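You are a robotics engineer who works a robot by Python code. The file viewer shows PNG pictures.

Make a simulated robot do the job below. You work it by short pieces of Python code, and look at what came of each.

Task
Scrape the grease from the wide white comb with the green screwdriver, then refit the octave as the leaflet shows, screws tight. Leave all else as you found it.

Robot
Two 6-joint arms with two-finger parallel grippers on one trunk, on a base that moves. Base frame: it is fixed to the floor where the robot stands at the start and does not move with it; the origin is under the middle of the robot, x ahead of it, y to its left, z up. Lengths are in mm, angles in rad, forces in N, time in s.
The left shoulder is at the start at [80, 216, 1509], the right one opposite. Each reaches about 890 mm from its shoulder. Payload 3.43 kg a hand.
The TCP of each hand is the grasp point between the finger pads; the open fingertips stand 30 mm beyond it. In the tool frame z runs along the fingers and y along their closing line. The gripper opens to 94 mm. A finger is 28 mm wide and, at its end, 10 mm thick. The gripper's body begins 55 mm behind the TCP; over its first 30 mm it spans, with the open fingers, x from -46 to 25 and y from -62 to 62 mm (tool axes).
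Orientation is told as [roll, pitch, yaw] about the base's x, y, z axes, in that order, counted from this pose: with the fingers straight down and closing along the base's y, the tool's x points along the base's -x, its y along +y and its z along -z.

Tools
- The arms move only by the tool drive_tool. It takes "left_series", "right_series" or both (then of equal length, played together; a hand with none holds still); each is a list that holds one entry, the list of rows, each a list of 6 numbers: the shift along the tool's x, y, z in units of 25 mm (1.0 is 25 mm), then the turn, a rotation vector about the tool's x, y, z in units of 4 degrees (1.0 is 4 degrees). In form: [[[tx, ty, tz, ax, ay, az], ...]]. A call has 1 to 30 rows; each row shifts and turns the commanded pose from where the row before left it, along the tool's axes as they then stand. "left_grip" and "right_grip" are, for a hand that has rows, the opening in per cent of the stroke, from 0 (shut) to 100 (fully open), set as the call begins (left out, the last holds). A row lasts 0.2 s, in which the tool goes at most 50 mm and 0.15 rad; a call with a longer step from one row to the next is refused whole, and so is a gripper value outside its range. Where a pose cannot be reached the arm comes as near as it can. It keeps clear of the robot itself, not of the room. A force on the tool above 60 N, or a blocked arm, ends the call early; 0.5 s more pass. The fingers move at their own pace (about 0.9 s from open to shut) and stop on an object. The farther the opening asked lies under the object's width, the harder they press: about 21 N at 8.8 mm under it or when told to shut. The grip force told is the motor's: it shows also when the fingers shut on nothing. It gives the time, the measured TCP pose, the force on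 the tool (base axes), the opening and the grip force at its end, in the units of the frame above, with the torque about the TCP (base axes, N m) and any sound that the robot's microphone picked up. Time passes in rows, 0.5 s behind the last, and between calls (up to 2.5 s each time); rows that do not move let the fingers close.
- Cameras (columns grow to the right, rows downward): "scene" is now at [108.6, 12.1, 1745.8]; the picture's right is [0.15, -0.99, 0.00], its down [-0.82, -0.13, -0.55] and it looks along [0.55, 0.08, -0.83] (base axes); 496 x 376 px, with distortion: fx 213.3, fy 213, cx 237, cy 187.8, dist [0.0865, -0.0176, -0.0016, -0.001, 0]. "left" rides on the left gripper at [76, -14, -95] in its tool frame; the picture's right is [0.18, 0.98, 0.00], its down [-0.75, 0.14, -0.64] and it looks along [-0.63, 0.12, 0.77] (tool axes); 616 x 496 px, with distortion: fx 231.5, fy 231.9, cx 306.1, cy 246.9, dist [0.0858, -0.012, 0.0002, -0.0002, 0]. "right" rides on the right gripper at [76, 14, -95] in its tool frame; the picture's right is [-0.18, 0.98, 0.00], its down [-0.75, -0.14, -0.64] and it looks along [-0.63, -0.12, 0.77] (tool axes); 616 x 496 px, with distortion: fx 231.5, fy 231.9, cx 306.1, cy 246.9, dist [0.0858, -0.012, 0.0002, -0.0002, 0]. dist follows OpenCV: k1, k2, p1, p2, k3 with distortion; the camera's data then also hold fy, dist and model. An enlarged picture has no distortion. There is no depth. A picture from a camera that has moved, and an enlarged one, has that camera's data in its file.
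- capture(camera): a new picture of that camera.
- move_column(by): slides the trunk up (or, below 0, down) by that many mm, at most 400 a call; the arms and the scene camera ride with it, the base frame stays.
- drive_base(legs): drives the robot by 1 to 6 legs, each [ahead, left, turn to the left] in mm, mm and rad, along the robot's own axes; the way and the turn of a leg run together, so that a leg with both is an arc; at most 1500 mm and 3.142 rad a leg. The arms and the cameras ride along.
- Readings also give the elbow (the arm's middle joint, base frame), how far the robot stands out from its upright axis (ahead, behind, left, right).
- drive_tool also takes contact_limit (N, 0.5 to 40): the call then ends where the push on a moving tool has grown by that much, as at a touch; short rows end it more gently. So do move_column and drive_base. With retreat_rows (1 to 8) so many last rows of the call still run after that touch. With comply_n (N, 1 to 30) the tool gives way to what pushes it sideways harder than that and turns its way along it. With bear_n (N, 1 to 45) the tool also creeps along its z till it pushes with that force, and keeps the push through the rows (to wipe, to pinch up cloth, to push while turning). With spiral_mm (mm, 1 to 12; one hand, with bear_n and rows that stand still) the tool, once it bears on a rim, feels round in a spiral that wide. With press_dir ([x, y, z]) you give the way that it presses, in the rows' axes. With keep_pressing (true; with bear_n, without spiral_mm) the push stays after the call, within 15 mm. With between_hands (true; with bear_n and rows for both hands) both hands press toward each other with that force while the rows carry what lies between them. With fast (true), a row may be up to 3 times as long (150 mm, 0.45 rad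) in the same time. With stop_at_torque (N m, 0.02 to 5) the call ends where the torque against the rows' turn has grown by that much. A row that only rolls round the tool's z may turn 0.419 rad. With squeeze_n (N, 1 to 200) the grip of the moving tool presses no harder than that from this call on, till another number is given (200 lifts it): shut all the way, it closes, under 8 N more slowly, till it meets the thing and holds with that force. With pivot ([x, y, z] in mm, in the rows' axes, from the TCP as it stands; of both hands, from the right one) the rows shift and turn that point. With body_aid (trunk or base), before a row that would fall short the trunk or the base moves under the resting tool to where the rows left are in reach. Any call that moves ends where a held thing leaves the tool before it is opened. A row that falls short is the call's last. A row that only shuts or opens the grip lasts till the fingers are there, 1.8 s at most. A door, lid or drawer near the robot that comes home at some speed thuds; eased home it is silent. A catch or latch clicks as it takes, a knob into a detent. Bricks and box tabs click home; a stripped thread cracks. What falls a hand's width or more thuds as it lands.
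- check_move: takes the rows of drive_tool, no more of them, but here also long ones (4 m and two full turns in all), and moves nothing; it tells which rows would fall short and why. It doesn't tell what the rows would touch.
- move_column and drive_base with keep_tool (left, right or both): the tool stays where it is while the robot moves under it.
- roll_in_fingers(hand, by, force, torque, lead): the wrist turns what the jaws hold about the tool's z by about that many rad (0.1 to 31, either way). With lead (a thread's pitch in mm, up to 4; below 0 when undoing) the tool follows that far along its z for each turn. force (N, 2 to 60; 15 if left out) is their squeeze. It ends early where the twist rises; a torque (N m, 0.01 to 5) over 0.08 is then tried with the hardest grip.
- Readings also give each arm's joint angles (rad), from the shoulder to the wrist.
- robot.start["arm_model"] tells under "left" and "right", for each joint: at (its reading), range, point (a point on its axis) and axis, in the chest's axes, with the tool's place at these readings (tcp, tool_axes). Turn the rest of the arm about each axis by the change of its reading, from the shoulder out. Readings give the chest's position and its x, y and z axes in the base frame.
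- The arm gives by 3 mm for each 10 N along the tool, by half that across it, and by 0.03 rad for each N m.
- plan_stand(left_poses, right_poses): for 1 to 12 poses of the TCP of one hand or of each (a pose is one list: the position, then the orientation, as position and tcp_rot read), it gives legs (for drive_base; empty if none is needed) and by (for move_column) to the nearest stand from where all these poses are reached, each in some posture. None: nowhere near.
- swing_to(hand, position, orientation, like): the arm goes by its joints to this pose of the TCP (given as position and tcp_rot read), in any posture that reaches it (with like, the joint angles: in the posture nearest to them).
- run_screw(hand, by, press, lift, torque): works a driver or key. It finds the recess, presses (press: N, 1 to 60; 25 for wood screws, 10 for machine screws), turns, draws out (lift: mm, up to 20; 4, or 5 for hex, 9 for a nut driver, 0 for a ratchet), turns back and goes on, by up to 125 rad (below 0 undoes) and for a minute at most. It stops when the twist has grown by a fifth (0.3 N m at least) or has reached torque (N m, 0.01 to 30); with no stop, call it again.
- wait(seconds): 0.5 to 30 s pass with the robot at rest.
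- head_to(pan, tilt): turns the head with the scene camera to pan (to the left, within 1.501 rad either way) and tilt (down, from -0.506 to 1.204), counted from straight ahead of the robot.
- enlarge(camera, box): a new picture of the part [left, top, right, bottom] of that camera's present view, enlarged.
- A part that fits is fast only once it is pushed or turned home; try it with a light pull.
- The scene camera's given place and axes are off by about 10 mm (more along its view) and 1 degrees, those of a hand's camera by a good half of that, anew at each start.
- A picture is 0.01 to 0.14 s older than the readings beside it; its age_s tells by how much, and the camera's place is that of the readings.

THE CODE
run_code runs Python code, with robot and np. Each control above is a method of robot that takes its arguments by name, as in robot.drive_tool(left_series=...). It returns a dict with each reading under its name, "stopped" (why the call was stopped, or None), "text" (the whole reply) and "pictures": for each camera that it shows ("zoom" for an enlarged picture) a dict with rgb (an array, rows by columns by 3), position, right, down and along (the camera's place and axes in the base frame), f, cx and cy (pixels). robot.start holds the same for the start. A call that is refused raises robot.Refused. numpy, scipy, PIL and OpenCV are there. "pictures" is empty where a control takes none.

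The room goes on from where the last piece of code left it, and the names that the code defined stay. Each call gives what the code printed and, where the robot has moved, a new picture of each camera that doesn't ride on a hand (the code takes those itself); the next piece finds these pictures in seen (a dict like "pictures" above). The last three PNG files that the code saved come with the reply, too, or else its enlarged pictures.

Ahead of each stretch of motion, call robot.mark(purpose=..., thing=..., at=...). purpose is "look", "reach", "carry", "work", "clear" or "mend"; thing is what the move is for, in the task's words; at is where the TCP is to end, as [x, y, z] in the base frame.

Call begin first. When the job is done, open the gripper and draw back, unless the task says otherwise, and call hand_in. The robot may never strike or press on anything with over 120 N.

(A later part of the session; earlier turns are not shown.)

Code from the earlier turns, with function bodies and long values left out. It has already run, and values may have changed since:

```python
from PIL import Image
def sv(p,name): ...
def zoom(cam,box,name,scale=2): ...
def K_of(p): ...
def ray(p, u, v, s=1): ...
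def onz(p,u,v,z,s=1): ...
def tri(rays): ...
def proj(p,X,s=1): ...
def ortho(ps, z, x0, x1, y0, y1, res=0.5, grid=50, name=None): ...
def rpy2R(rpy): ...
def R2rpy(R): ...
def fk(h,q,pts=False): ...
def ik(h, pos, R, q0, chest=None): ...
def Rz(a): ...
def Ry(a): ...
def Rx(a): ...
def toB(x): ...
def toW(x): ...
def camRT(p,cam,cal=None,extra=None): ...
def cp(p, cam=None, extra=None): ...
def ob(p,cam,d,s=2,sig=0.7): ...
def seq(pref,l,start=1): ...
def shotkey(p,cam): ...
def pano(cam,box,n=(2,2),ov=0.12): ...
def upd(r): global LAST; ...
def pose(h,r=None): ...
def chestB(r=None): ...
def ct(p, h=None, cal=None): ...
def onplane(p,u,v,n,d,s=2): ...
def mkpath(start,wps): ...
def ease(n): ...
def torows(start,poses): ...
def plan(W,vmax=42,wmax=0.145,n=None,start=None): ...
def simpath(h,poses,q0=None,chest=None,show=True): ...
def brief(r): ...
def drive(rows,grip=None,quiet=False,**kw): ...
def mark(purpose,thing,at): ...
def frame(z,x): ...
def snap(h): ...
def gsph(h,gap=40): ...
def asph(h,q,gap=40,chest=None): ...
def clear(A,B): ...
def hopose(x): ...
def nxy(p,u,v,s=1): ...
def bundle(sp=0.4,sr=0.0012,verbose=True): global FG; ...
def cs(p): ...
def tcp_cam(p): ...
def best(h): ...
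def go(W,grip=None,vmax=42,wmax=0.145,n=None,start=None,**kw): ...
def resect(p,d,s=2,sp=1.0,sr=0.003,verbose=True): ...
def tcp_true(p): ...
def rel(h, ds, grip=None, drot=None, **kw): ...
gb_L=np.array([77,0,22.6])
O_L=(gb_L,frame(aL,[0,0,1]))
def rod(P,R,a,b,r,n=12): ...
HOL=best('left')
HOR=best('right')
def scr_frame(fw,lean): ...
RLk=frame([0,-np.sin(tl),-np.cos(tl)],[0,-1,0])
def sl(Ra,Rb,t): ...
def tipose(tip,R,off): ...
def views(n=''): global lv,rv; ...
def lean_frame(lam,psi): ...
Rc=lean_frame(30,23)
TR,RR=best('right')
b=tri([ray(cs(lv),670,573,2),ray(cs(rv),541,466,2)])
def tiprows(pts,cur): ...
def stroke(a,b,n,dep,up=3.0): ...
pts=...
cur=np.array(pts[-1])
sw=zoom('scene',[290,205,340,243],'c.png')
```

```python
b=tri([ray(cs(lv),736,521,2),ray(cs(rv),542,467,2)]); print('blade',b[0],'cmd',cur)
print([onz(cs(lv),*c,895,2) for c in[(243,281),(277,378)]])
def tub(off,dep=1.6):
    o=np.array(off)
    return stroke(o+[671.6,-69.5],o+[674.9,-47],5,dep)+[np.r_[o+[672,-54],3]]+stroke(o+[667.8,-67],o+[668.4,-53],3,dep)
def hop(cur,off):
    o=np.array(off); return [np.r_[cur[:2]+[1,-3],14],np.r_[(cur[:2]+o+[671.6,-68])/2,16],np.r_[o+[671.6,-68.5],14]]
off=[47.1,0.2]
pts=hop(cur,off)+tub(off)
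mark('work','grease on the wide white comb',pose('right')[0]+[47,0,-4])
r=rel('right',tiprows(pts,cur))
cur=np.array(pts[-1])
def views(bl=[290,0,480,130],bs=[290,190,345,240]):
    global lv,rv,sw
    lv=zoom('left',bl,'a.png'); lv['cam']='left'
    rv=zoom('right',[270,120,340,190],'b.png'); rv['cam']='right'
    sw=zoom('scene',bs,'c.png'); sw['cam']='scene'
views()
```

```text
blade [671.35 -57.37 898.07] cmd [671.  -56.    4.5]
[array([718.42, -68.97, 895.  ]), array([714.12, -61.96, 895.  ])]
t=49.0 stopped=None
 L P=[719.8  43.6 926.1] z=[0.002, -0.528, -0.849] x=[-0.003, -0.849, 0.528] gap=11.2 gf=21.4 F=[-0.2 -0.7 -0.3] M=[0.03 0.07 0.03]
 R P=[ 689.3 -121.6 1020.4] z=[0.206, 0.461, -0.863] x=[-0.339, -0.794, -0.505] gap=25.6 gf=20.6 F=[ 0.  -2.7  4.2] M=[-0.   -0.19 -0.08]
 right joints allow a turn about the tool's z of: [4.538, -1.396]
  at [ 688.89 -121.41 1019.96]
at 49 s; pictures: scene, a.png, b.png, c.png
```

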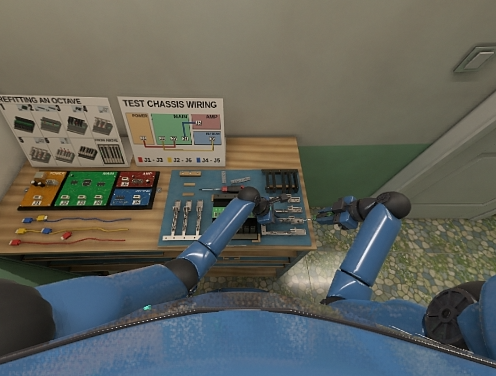

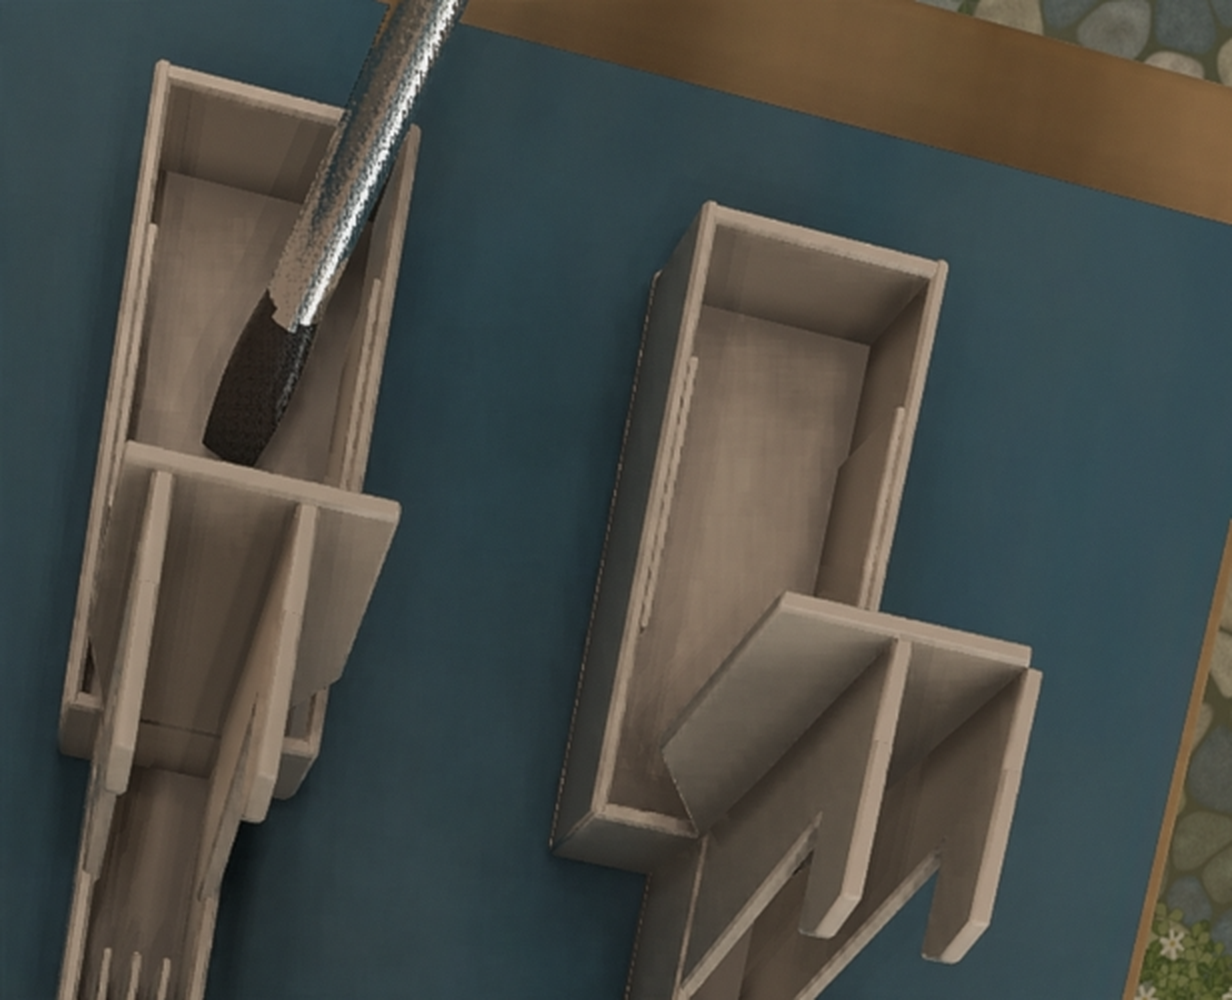

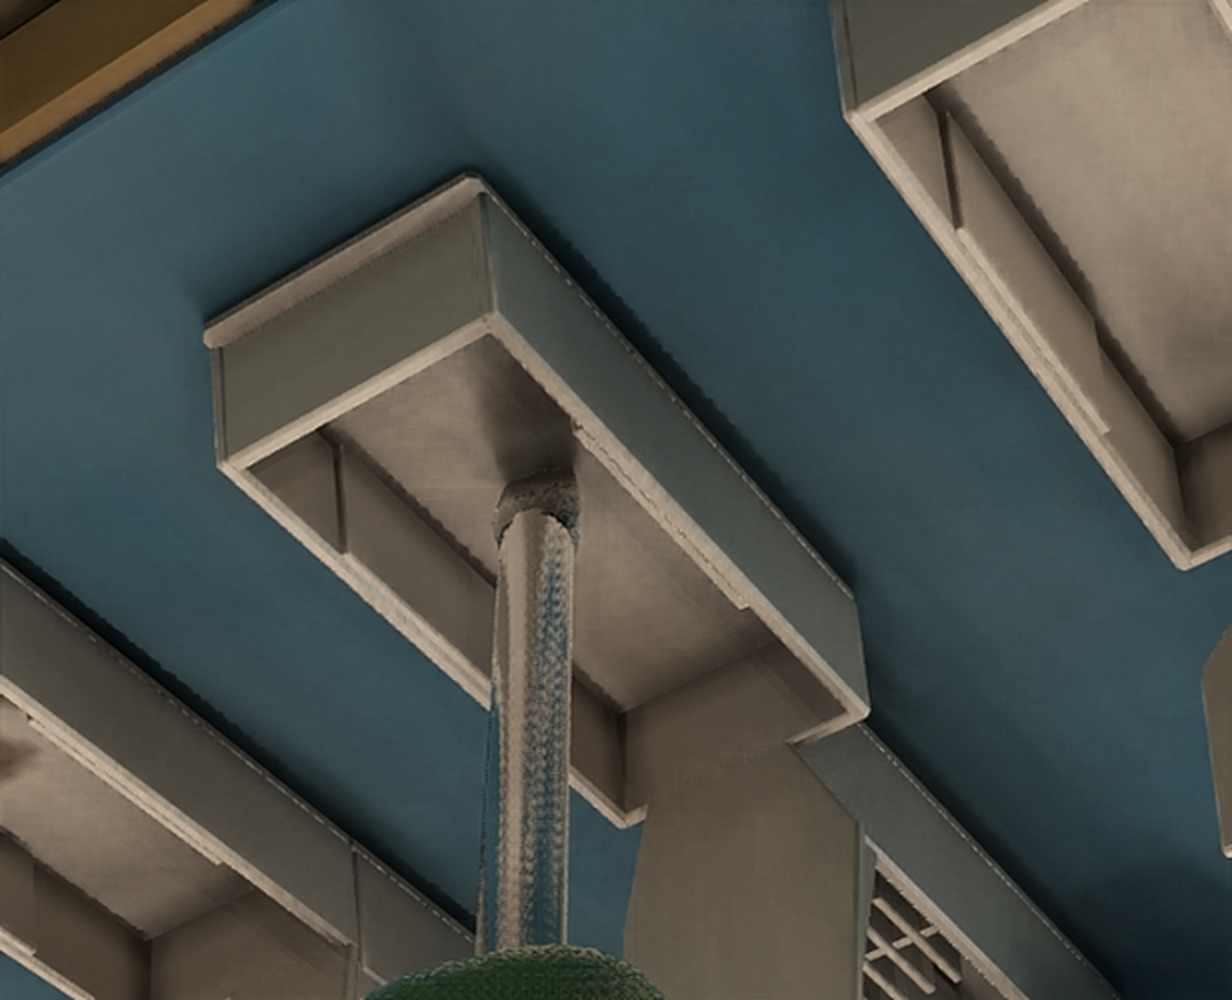

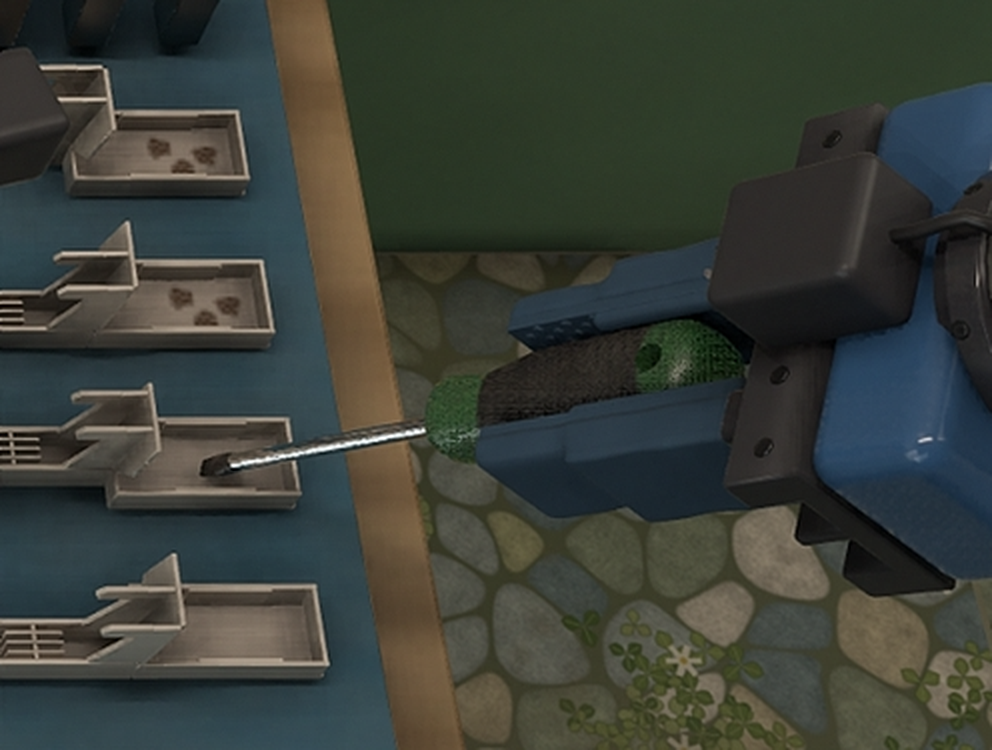

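```python
off=[93.4,0.4]
pts=[np.r_[cur[:2]+[1,-3],4]]+hop(cur+[0,-3,0],off)+tub(off,1.7)
mark('work','grease on the wide white comb',pose('right')[0]+[47,0,0])
r=rel('right',tiprows(pts,cur))
cur=np.array(pts[-1])
views([170,0,380,110])
```

```text
t=52.7 stopped=None
 L P=[719.7  43.5 926.1] z=[0.002, -0.528, -0.849] x=[-0.005, -0.849, 0.528] gap=11.2 gf=21.6 F=[ 0.6  0.5 -0.9] M=[0.03 0.05 0.02]
 R P=[ 735.1 -120.7 1019.8] z=[0.198, 0.463, -0.864] x=[-0.34, -0.794, -0.504] gap=25.6 gf=21.6 F=[-0.4 -3.5  4.9] M=[-0.1  -0.09 -0.09]
 right joints allow a turn about the tool's z of: [4.538, -1.396]
  at [ 733.57 -120.12 1019.15]
at 53 s; pictures: scene, a.png, b.png, c.png
```

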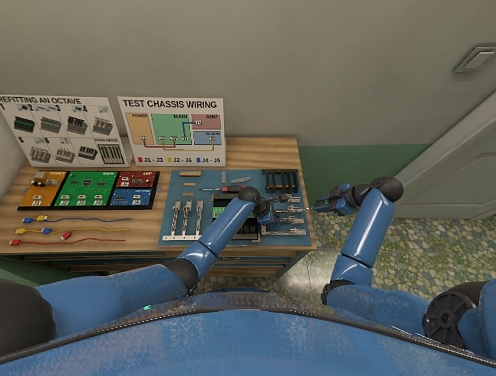

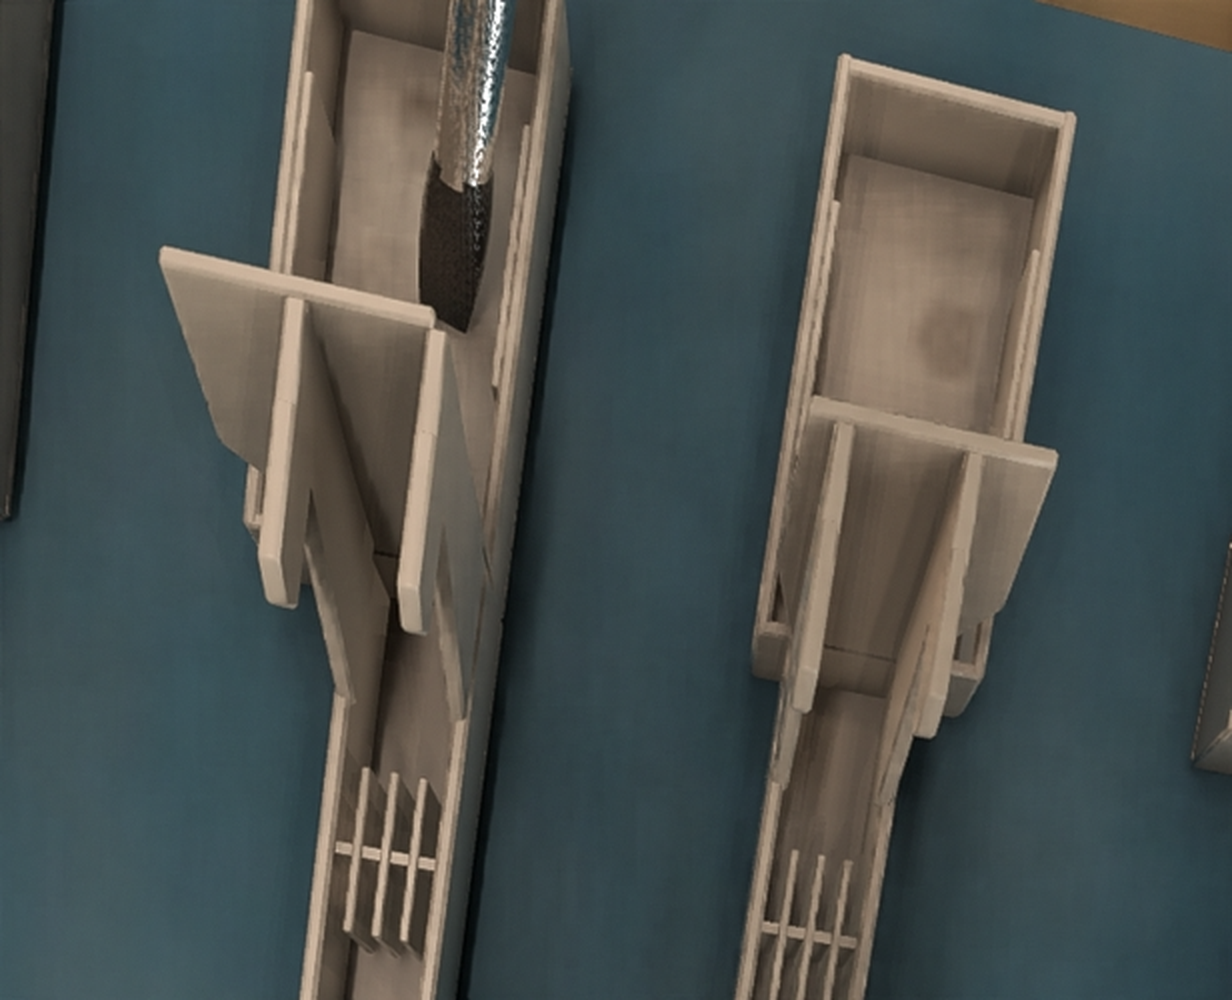

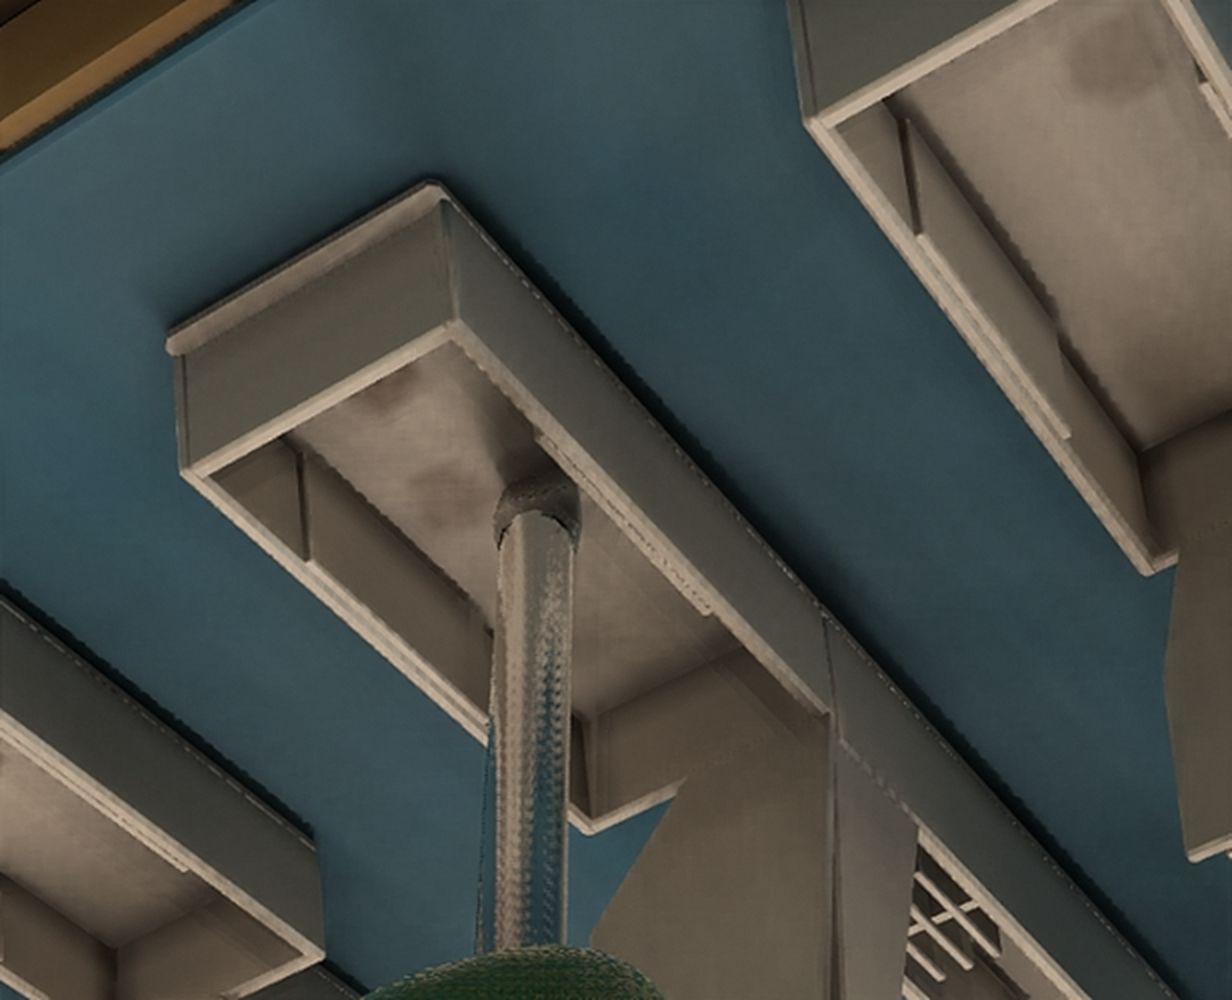

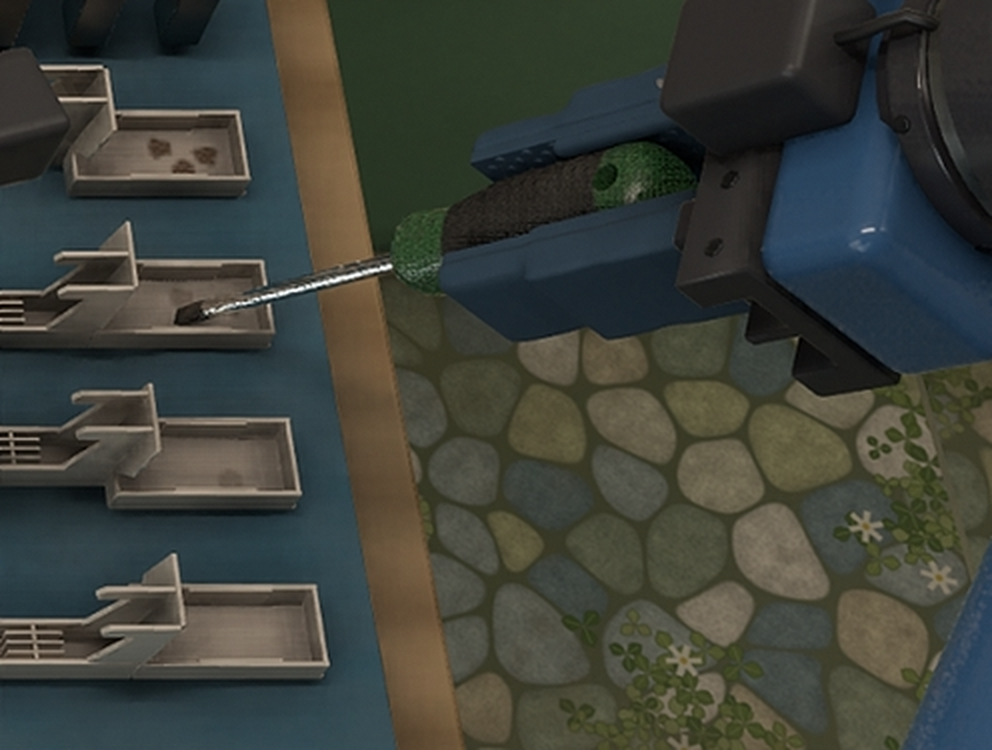

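```python
off3=np.array([94.0,0.2]); off4=np.array([140.9,0.3])
pts=[np.r_[cur[:2]+[1,-4],3]]+tub(off3,1.9)
c2=np.array(pts[-1])
pts+=[np.r_[c2[:2]+[1,-3],4]]+hop(c2+[0,-3,0],off4)+tub(off4,1.9)
c3=np.array(pts[-1])
pts+=[np.r_[c3[:2]+[1,-4],3]]+tub(off4,1.9)
c4=np.array(pts[-1])
pts+=[np.r_[c4[:2]+[1,-3],4],np.r_[c4[:2]+[2,-6],14]]
mark('work','grease on the wide white comb',pose('right')[0]+[49,-6,15])
r=rel('right',tiprows(pts,cur))
cur=np.array(pts[-1])
views([70,0,380,110])
```

```text
t=62.8 stopped=None
 L P=[720.1  43.7 926.1] z=[-0.001, -0.528, -0.849] x=[-0.007, -0.849, 0.528] gap=11.2 gf=21.4 F=[0.6 0.5 0.8] M=[0.02 0.06 0.01]
 R P=[ 785.2 -123.9 1031.6] z=[0.192, 0.466, -0.864] x=[-0.339, -0.795, -0.504] gap=25.6 gf=21.0 F=[ 0.4  0.6 -0.1] M=[-0.03 -0.01  0.  ]
 right joints allow a turn about the tool's z of: [4.363, -1.396]
  at [ 785.47 -124.33 1032.26]
at 63 s; pictures: scene, a.png, b.png, c.png
```

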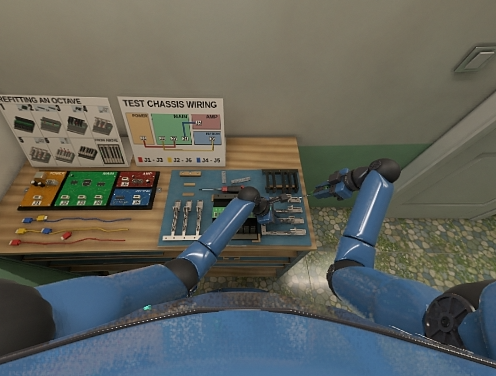

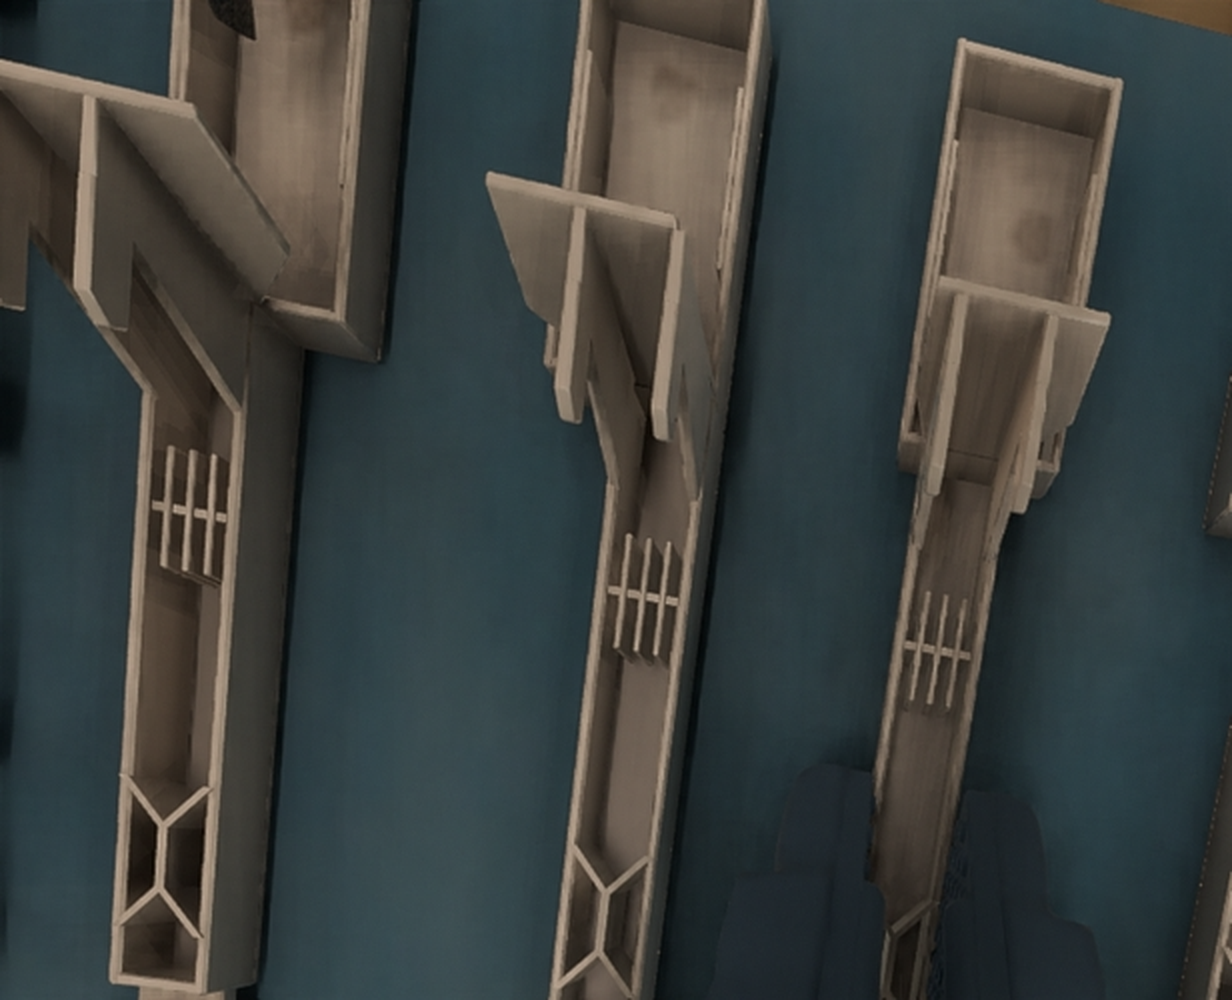

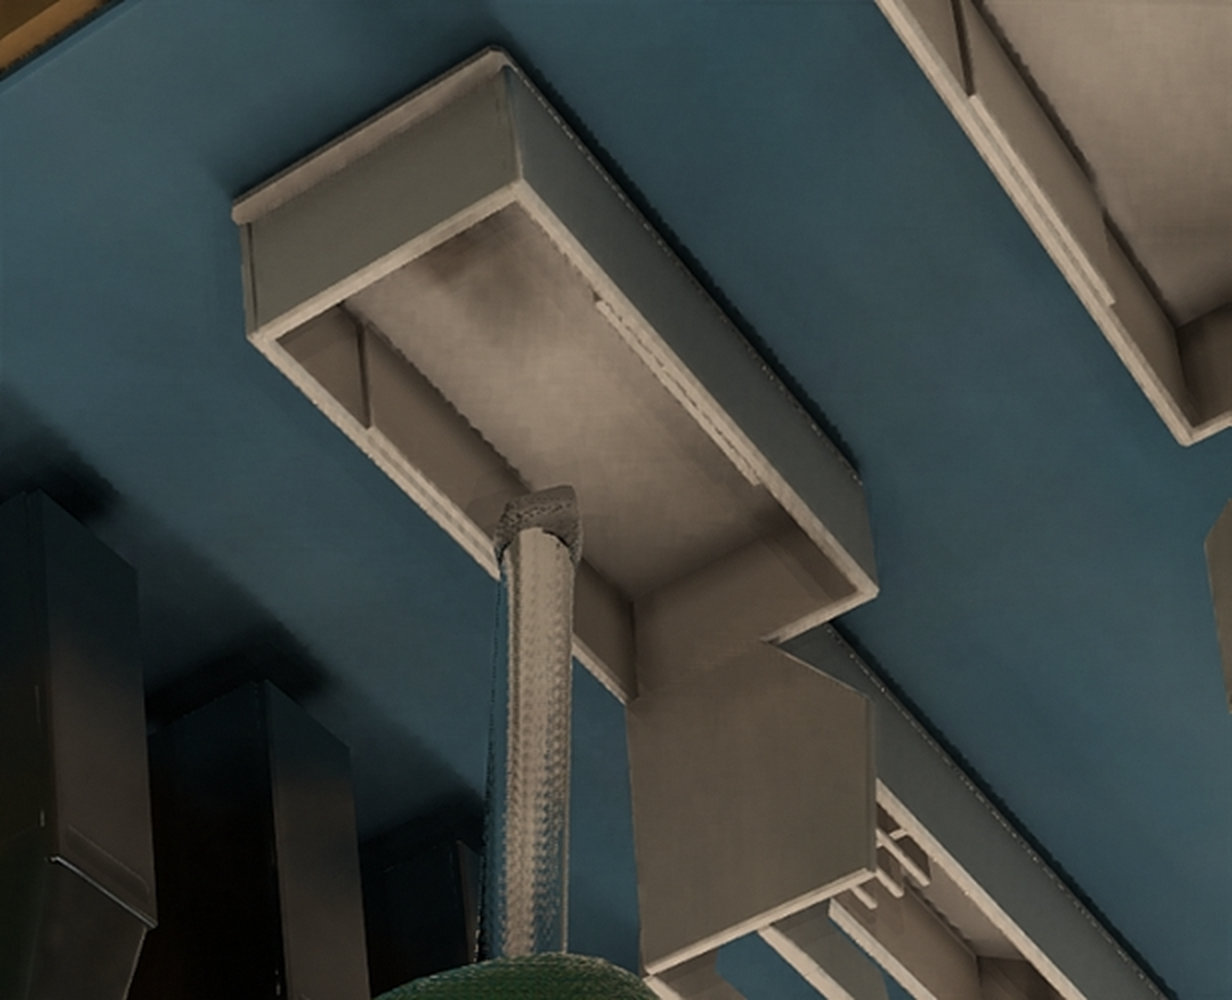

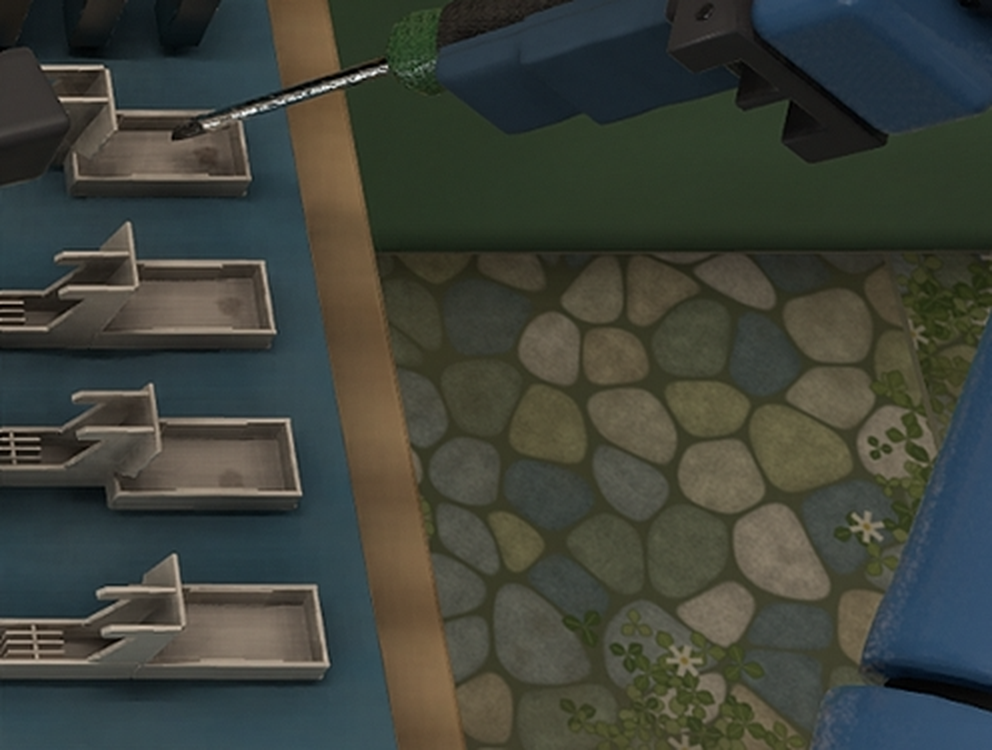

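```python
TR,RR=best('right')
print('cmd',cur)
tl_=onplane(ct(rv),545,491,[0,0,1],144.7); print(tl_,TR+RR@tl_)
print(tri([ray(cs(lv),238,28,2),ray(cs(rv),547,491,2)]))
print('rim by rv',onz(cs(rv),247,340,904.1,2),onz(cs(rv),520,181,904.1,2))
print('rim by scene',[onz(cs(sw),*c,904.1,2) for c in[(241,111),(250,178),(267,262),(275,331),(291,420),(301,494),(316,586),(328,664)]])
print('spots',[onz(cs(sw),*c,895,2) for c in[(205,156),(229,306),(230,478)]], onz(cs(lv),672,85,895,2),onz(cs(lv),1035,236,895,2))
```

```text
cmd [811.3 -58.7  14. ]
[ -0.03   0.06 144.7 ] [813.28 -56.8  907.34]
(array([813.36, -56.59, 907.34]), [0.09800458623839658, 0.09800458623840683])
rim by rv [823.37 -77.8  904.1 ] [801.29 -77.85 904.1 ]
rim by scene [array([823.34, -78.44, 904.1 ]), array([801.94, -77.93, 904.1 ]), array([775.82, -78.89, 904.1 ]), array([754.91, -78.02, 904.1 ]), array([728.65, -78.47, 904.1 ]), array([707.39, -77.95, 904.1 ]), array([681.68, -77.99, 904.1 ]), array([660.47, -77.85, 904.1 ])]
spots [array([813.48, -68.95, 895.  ]), array([766.48, -69.2 , 895.  ]), array([715.43, -62.26, 895.  ])] [765.8  -69.84 895.  ] [713.84 -61.97 895.  ]
at 63 s; pictures: none, as the robot has not moved
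```

```python
cur=np.array([813.3,-56.7,14.0])
def stroke2(a,b,n,dep):
    a=np.array(a,float);b=np.array(b,float)
    return [np.r_[a+[0,-0.7],3.0],np.r_[a,-dep],np.r_[a+[0,0.5],-dep]]+[np.r_[a+(b-a)*(i+1)/n,-dep] for i in range(n)]+[np.r_[b+[0,-4],3.5]]
pts=[[812.8,-66,9]]+stroke2([812.8,-70.2],[813.2,-59],3,1.7)+stroke2([812.8,-70.2],[813.2,-59],3,1.7)
pts+=[[812,-63,15],[789,-65,17],[766.5,-68,15]]+stroke2([765.6,-70.4],[766,-59],3,1.7)
pts+=[[765,-63,15],[740,-64,17],[716,-66,15]]+stroke2([714.4,-67.5],[714.8,-53],4,1.8)+[[718,-55,15]]
mark('work','grease on the wide white comb',pose('right')[0]+[-95,2,1])
r=rel('right',tiprows(pts,cur))
cur=np.array(pts[-1])
views([70,0,380,110])
```

```text
t=71.1 stopped=None
 L P=[720.   43.7 926.1] z=[-0.0, -0.529, -0.849] x=[-0.005, -0.849, 0.529] gap=11.2 gf=20.9 F=[ 0.4 -0.2  0. ] M=[ 0.05  0.03 -0.01]
 R P=[ 688.9 -122.4 1034.8] z=[0.194, 0.465, -0.864] x=[-0.34, -0.794, -0.504] gap=25.7 gf=20.9 F=[ 0.4  0.7 -0.9] M=[ 0.02 -0.    0.  ]
 right joints allow a turn about the tool's z of: [4.538, -1.396]
  at [ 688.63 -122.41 1035.06]
at 71 s; pictures: scene, a.png, b.png, c.png
```

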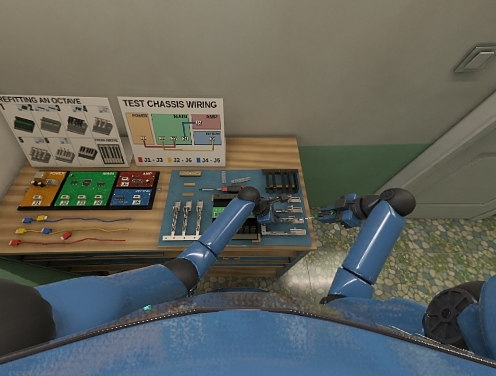

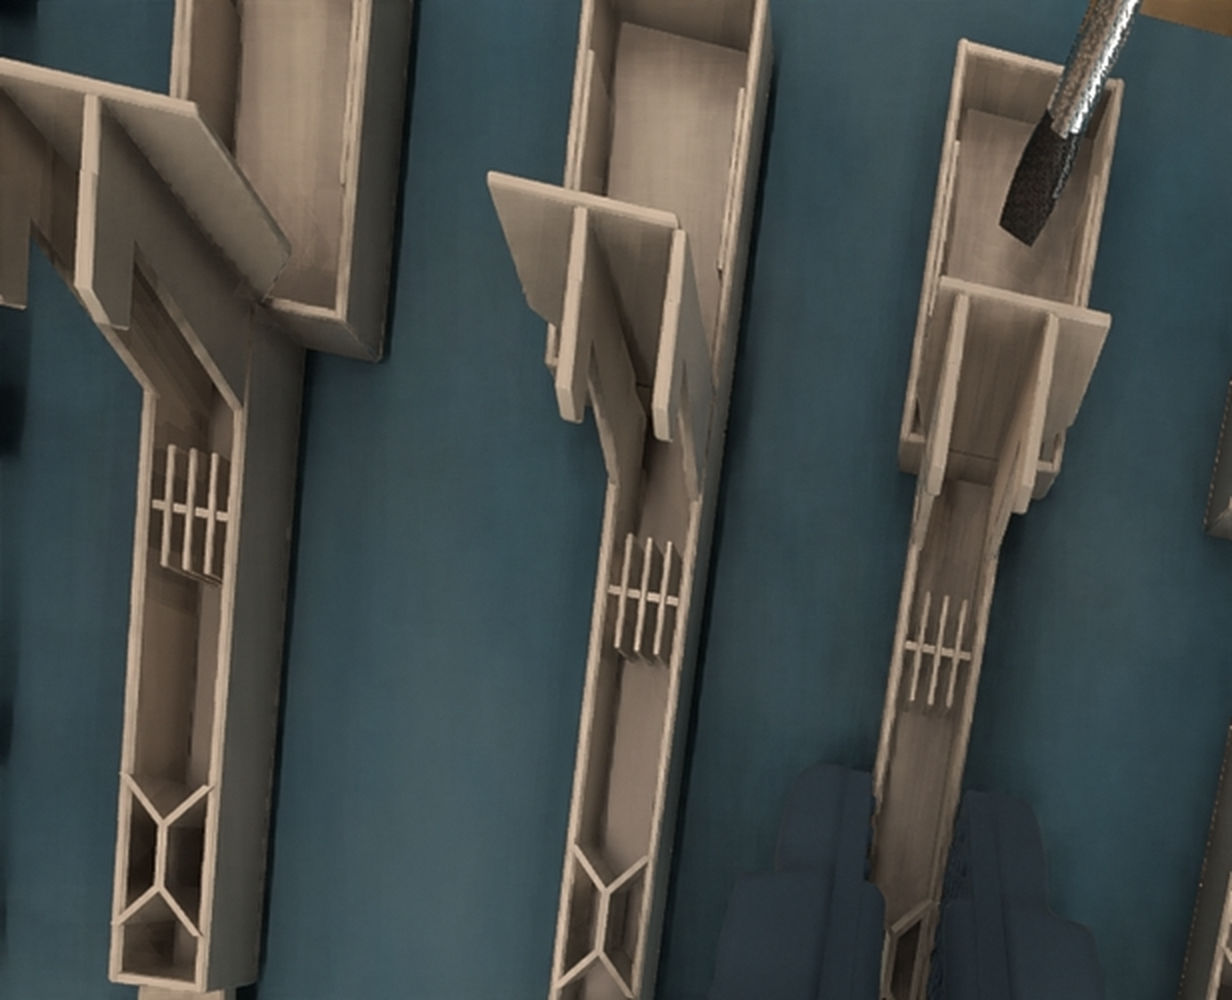

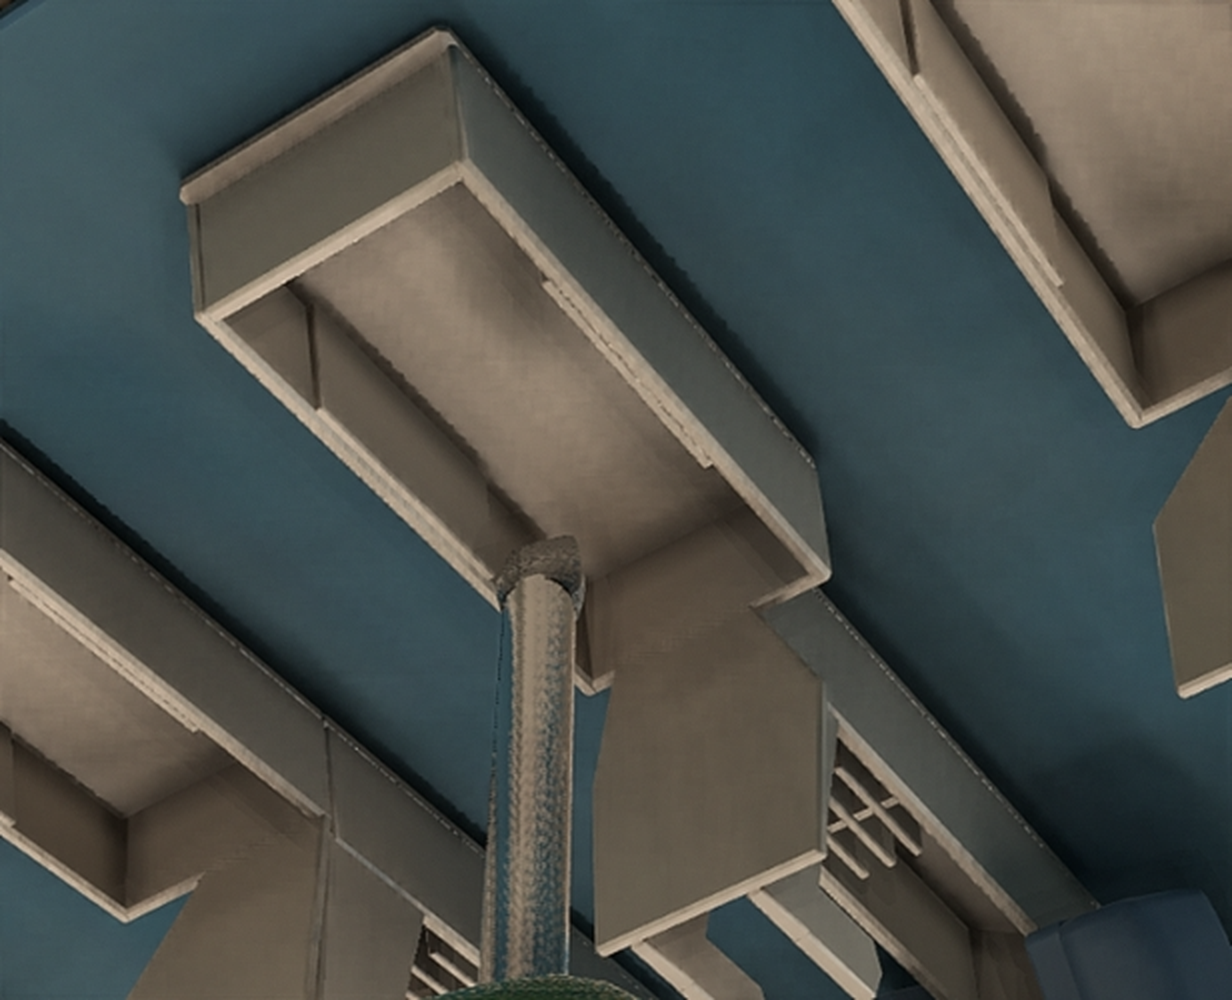

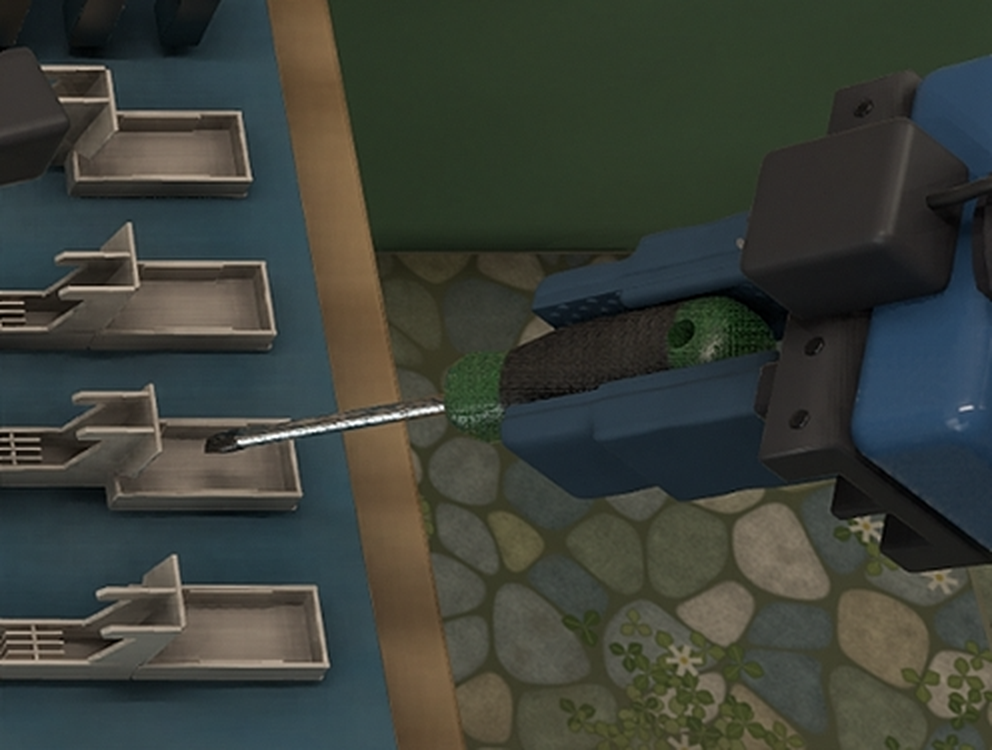

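```python
def stretch(a,lo=2,hi=99.5):
    a=a.astype(float); l,h=np.percentile(a,lo),np.percentile(a,hi); return np.clip((a-l)/(h-l)*255,0,255).astype(np.uint8)
LP=[]
for bx in[[90,0,190,70],[200,0,300,70],[295,0,395,80],[380,15,480,95]]:
    p=robot.enlarge(camera='left',box=bx)['pictures']['zoom']; p['cam']='left'; LP.append(p)
SPz=pano('scene',[293,190,318,240],(1,3))
RP=pano('right',[180,70,400,190],(4,2))
rowsI=[]
for ps in(LP,SPz,RP):
    ims=[]
    for uc in(671.5,718.4,765.3,812.3):
        im=np.array(ortho([cs(p) for p in ps],895,uc-11,uc+11,-78,-45,res=0.11,grid=0))
        g=im.astype(float); m=np.median(g[50:150,60:260].reshape(-1,3),0)
        ims.append(np.clip((g/np.maximum(m,1)-1)*450+140,0,255).astype(np.uint8))
    rowsI.append(np.hstack(ims))
Image.fromarray(np.vstack(rowsI)).save('a.png')
```

```text
at 71 s; pictures: a.png
```

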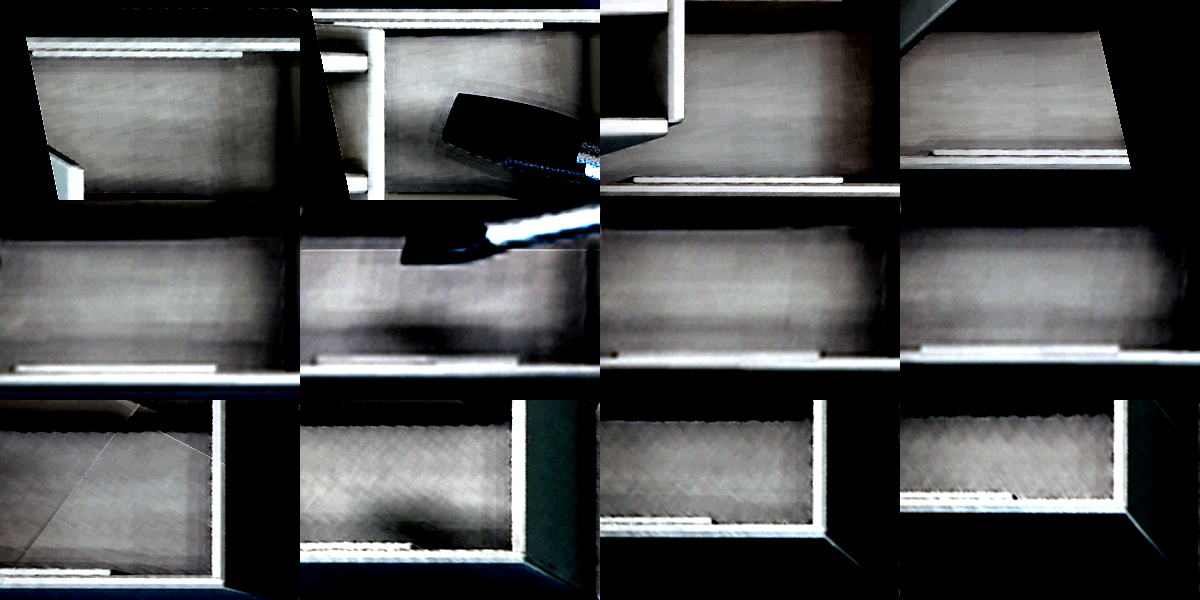

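```python
tl_=onplane(ct(rv),548,543,[0,0,1],144.7); print(tl_)
gt_R=tl_
R1=sl(Rc,HOR[1],0.25)
mark('carry','green screwdriver',HOR[0])
W={'right':[tipose([728,-52,935],sl(Rc,HOR[1],0.08),gt_R),tipose([765,-30,965],R1,gt_R)]}
out,rows=plan(W);simpath('right',out['right'])
r=go(W)
LP=[]
for bx in[[90,0,190,70],[200,0,300,70],[295,0,395,80],[380,15,480,95]]:
    p=robot.enlarge(camera='left',box=bx)['pictures']['zoom']; p['cam']='left'; LP.append(p)
SPz=pano('scene',[293,190,318,240],(1,3))
rowsI=[]
for ps in(LP,SPz):
    ims=[]
    for uc in(671.5,718.4,765.3,812.3):
        im=np.array(ortho([cs(p) for p in ps],895,uc-11,uc+11,-78,-45,res=0.11,grid=0))
        g=im.astype(float); m=np.median(g[50:150,60:260].reshape(-1,3),0)
        ims.append(np.clip((g/np.maximum(m,1)-1)*450+140,0,255).astype(np.uint8))
    rowsI.append(np.hstack(ims))
Image.fromarray(np.vstack(rowsI)).save('a.png')
```

```text
[ -3.64  -0.43 144.7 ]
right rows 2 worst 0.0 max dq 0.09 end [ 0.49  0.02  0.    2.03  0.61 -1.96 -1.41] | min [ 0.49 -0.01  0.    2.    0.59 -1.99 -1.5 ] max [ 0.57  0.02  0.    2.03  0.61 -1.96 -1.41]
t=72.1 stopped=None
 L P=[720.1  43.6 926.2] z=[-0.001, -0.528, -0.849] x=[-0.007, -0.849, 0.528] gap=11.2 gf=20.8 F=[0.9 0.9 0.6] M=[ 0.04  0.06 -0.04]
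 R P=[ 725.6  -97.6 1086.2] z=[0.263, 0.46, -0.848] x=[-0.307, -0.794, -0.525] gap=25.7 gf=21.2 F=[-0.3  0.6 -0.1] M=[ 0.01 -0.04 -0.02]
 right joints allow a turn about the tool's z of: [4.363, -1.571]
  at right [ 725.84  -96.18 1085.62] err [ 0.35  2.99 -0.24] [0.002, -0.001, -0.004]
at 72 s; pictures: scene, a.png
```

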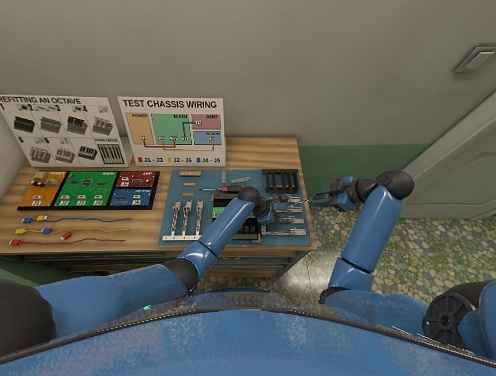

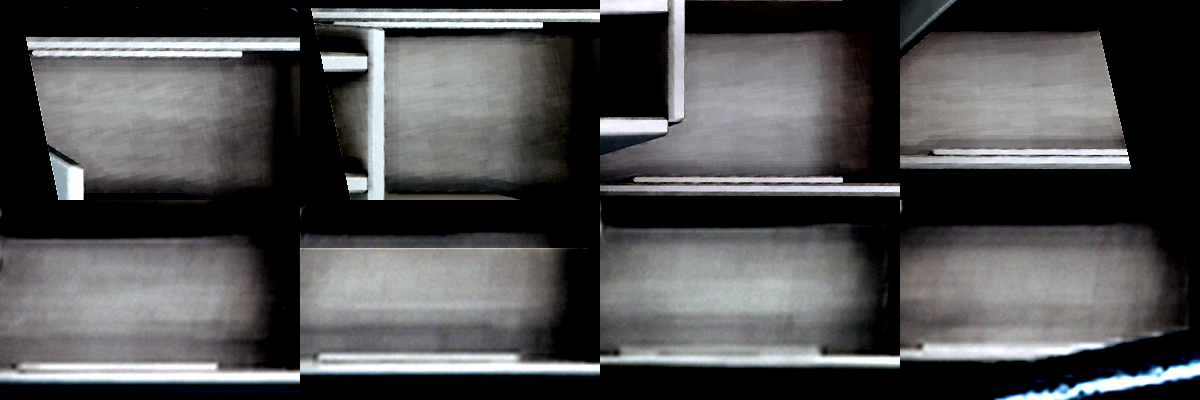

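```python
gb_R=np.array([0.5,0,-26.5])
O_R=(gb_R,frame(gt_R-gb_R,[1,0,0]))
def Lfor(TR,RR):
    R=RR@O_R[1]@O_L[1].T; return (TR+RR@gb_R-R@gb_L,R)
LHb=Lfor(*HOR); print(LHb[0],HOL[0])
TL,RL_=best('left')
W={'left':[(TL-35*RL_[:,2],RL_),(np.array([730,100,1000.]),RLk),(np.array([795,225,1065.]),sl(LHb[1],RLk,0.4)),(LHb[0]-42*LHb[1][:,2],LHb[1])],
   'right':[tipose([785,30,968],sl(R1,HOR[1],0.3),gt_R),tipose([840,170,965],sl(R1,HOR[1],0.85),gt_R),HOR]}
st={h:best(h) for h in W}
out,rows=plan(W,start=st,vmax=36)
k=3
outR=[st['right']]*k+out['right']; outL=out['left']+[out['left'][-1]]*k
QL=simpath('left',outL);QR=simpath('right',outR)
for (P,R),(P2,R2),a,b in zip(outL,outR,QL,QR):
    SL=asph('left',a,34); print(P,P2+R2@gt_R,round(clear(SL,asph('right',b,26))),round(clear(SL,rod(P2,R2,np.array([0,0,60.]),gt_R,3))),b[5].round(2))
```

```text
[ 836.32  222.21 1060.24] [ 836.38  222.92 1057.95]
left rows 17 worst 0.0 max dq 0.12 end [ 0.01  0.44  0.    1.32  0.9  -1.86  1.21] | min [-0.61  0.14  0.    1.31  0.47 -1.86  1.21] max [ 0.01  0.44  0.    1.67  0.9  -1.22  2.09]
right rows 17 worst 0.0 max dq 0.08 end [-0.32  0.06  0.    1.91  0.3  -1.34 -0.87] | min [-0.32 -0.08  0.    1.91  0.3  -1.95 -1.4 ] max [ 0.48  0.06  0.    2.1   0.61 -1.34 -0.87]
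[719.47  47.7  933.58] [765.67 -26.94 964.91] 73 64 -1.95
[719.46  55.53 946.52] [765.67 -26.94 964.91] 81 66 -1.95
[719.96  68.44 964.9 ] [765.67 -26.94 964.91] 97 72 -1.95
[725.56  87.64 988.43] [767.71 -20.52 965.28] 116 82 -1.94
[ 733.16  109.05 1006.63] [771.87  -7.68 965.98] 134 92 -1.91
[ 743.04  134.65 1021.7 ] [778.36  11.49 967.  ] 146 100 -1.86
[ 755.26  162.38 1035.03] [787.32  36.88 968.23] 146 106 -1.79
[ 769.1   189.24 1046.91] [796.21  62.17 968.11] 144 113 -1.73
[ 783.84  212.2  1057.61] [805.59  87.37 967.01] 141 116 -1.66
[ 798.86  228.5  1067.41] [815.43 112.43 965.62] 133 115 -1.59
[ 815.4   240.91 1076.18] [825.71 137.31 964.6 ] 123 112 -1.52
[ 828.92  248.35 1082.01] [836.41 161.98 964.64] 108 103 -1.46
[ 838.29  252.18 1085.53] [846.78 186.42 965.72] 89 90 -1.42
[ 843.05  253.72 1087.18] [857.7  210.61 967.7 ] 67 73 -1.38
[ 843.05  253.72 1087.18] [866.39 228.59 969.77] 47 57 -1.36
[ 843.05  253.72 1087.18] [872.36 240.51 971.38] 34 47 -1.35
[ 843.05  253.72 1087.18] [875.39 246.45 972.24] 28 42 -1.34
at 72 s; pictures: none, as the robot has not moved
```

```python
rows={'left':[[0.]*6]*3+torows(st['left'],outL),'right':[[0.]*6]*3+torows(st['right'],outR)}
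mark('carry','green screwdriver',HOR[0])
r=drive(rows,grip={'left':34})
print(best('left')[0]-outL[-1][0],best('right')[0]-outR[-1][0])
l8=zoom('left',[200,0,440,320],'a.png'); l8['cam']='left'
r8=zoom('right',[220,100,440,290],'b.png'); r8['cam']='right'
```

```text
t=76.9 stopped=None
 L P=[ 842.9  255.1 1084.7] z=[-0.159, -0.752, -0.64] x=[-0.47, -0.512, 0.719] gap=34.2 gf=0.1 F=[ 0.4  0.4 -0.5] M=[0.04 0.   0.  ]
 R P=[ 806.3  175.1 1079.7] z=[0.452, 0.452, -0.769] x=[-0.193, -0.792, -0.579] gap=25.7 gf=21.0 F=[-0.2  1.4 -0.9] M=[-0.01  0.04  0.01]
 left joints allow a turn about the tool's z of: [4.189, -1.745] / right joints allow a turn about the tool's z of: [3.84, -2.094]
[ 0.29  2.59 -1.29] [-2.35 -3.81 -1.69]
at 77 s; pictures: scene, a.png, b.png
```

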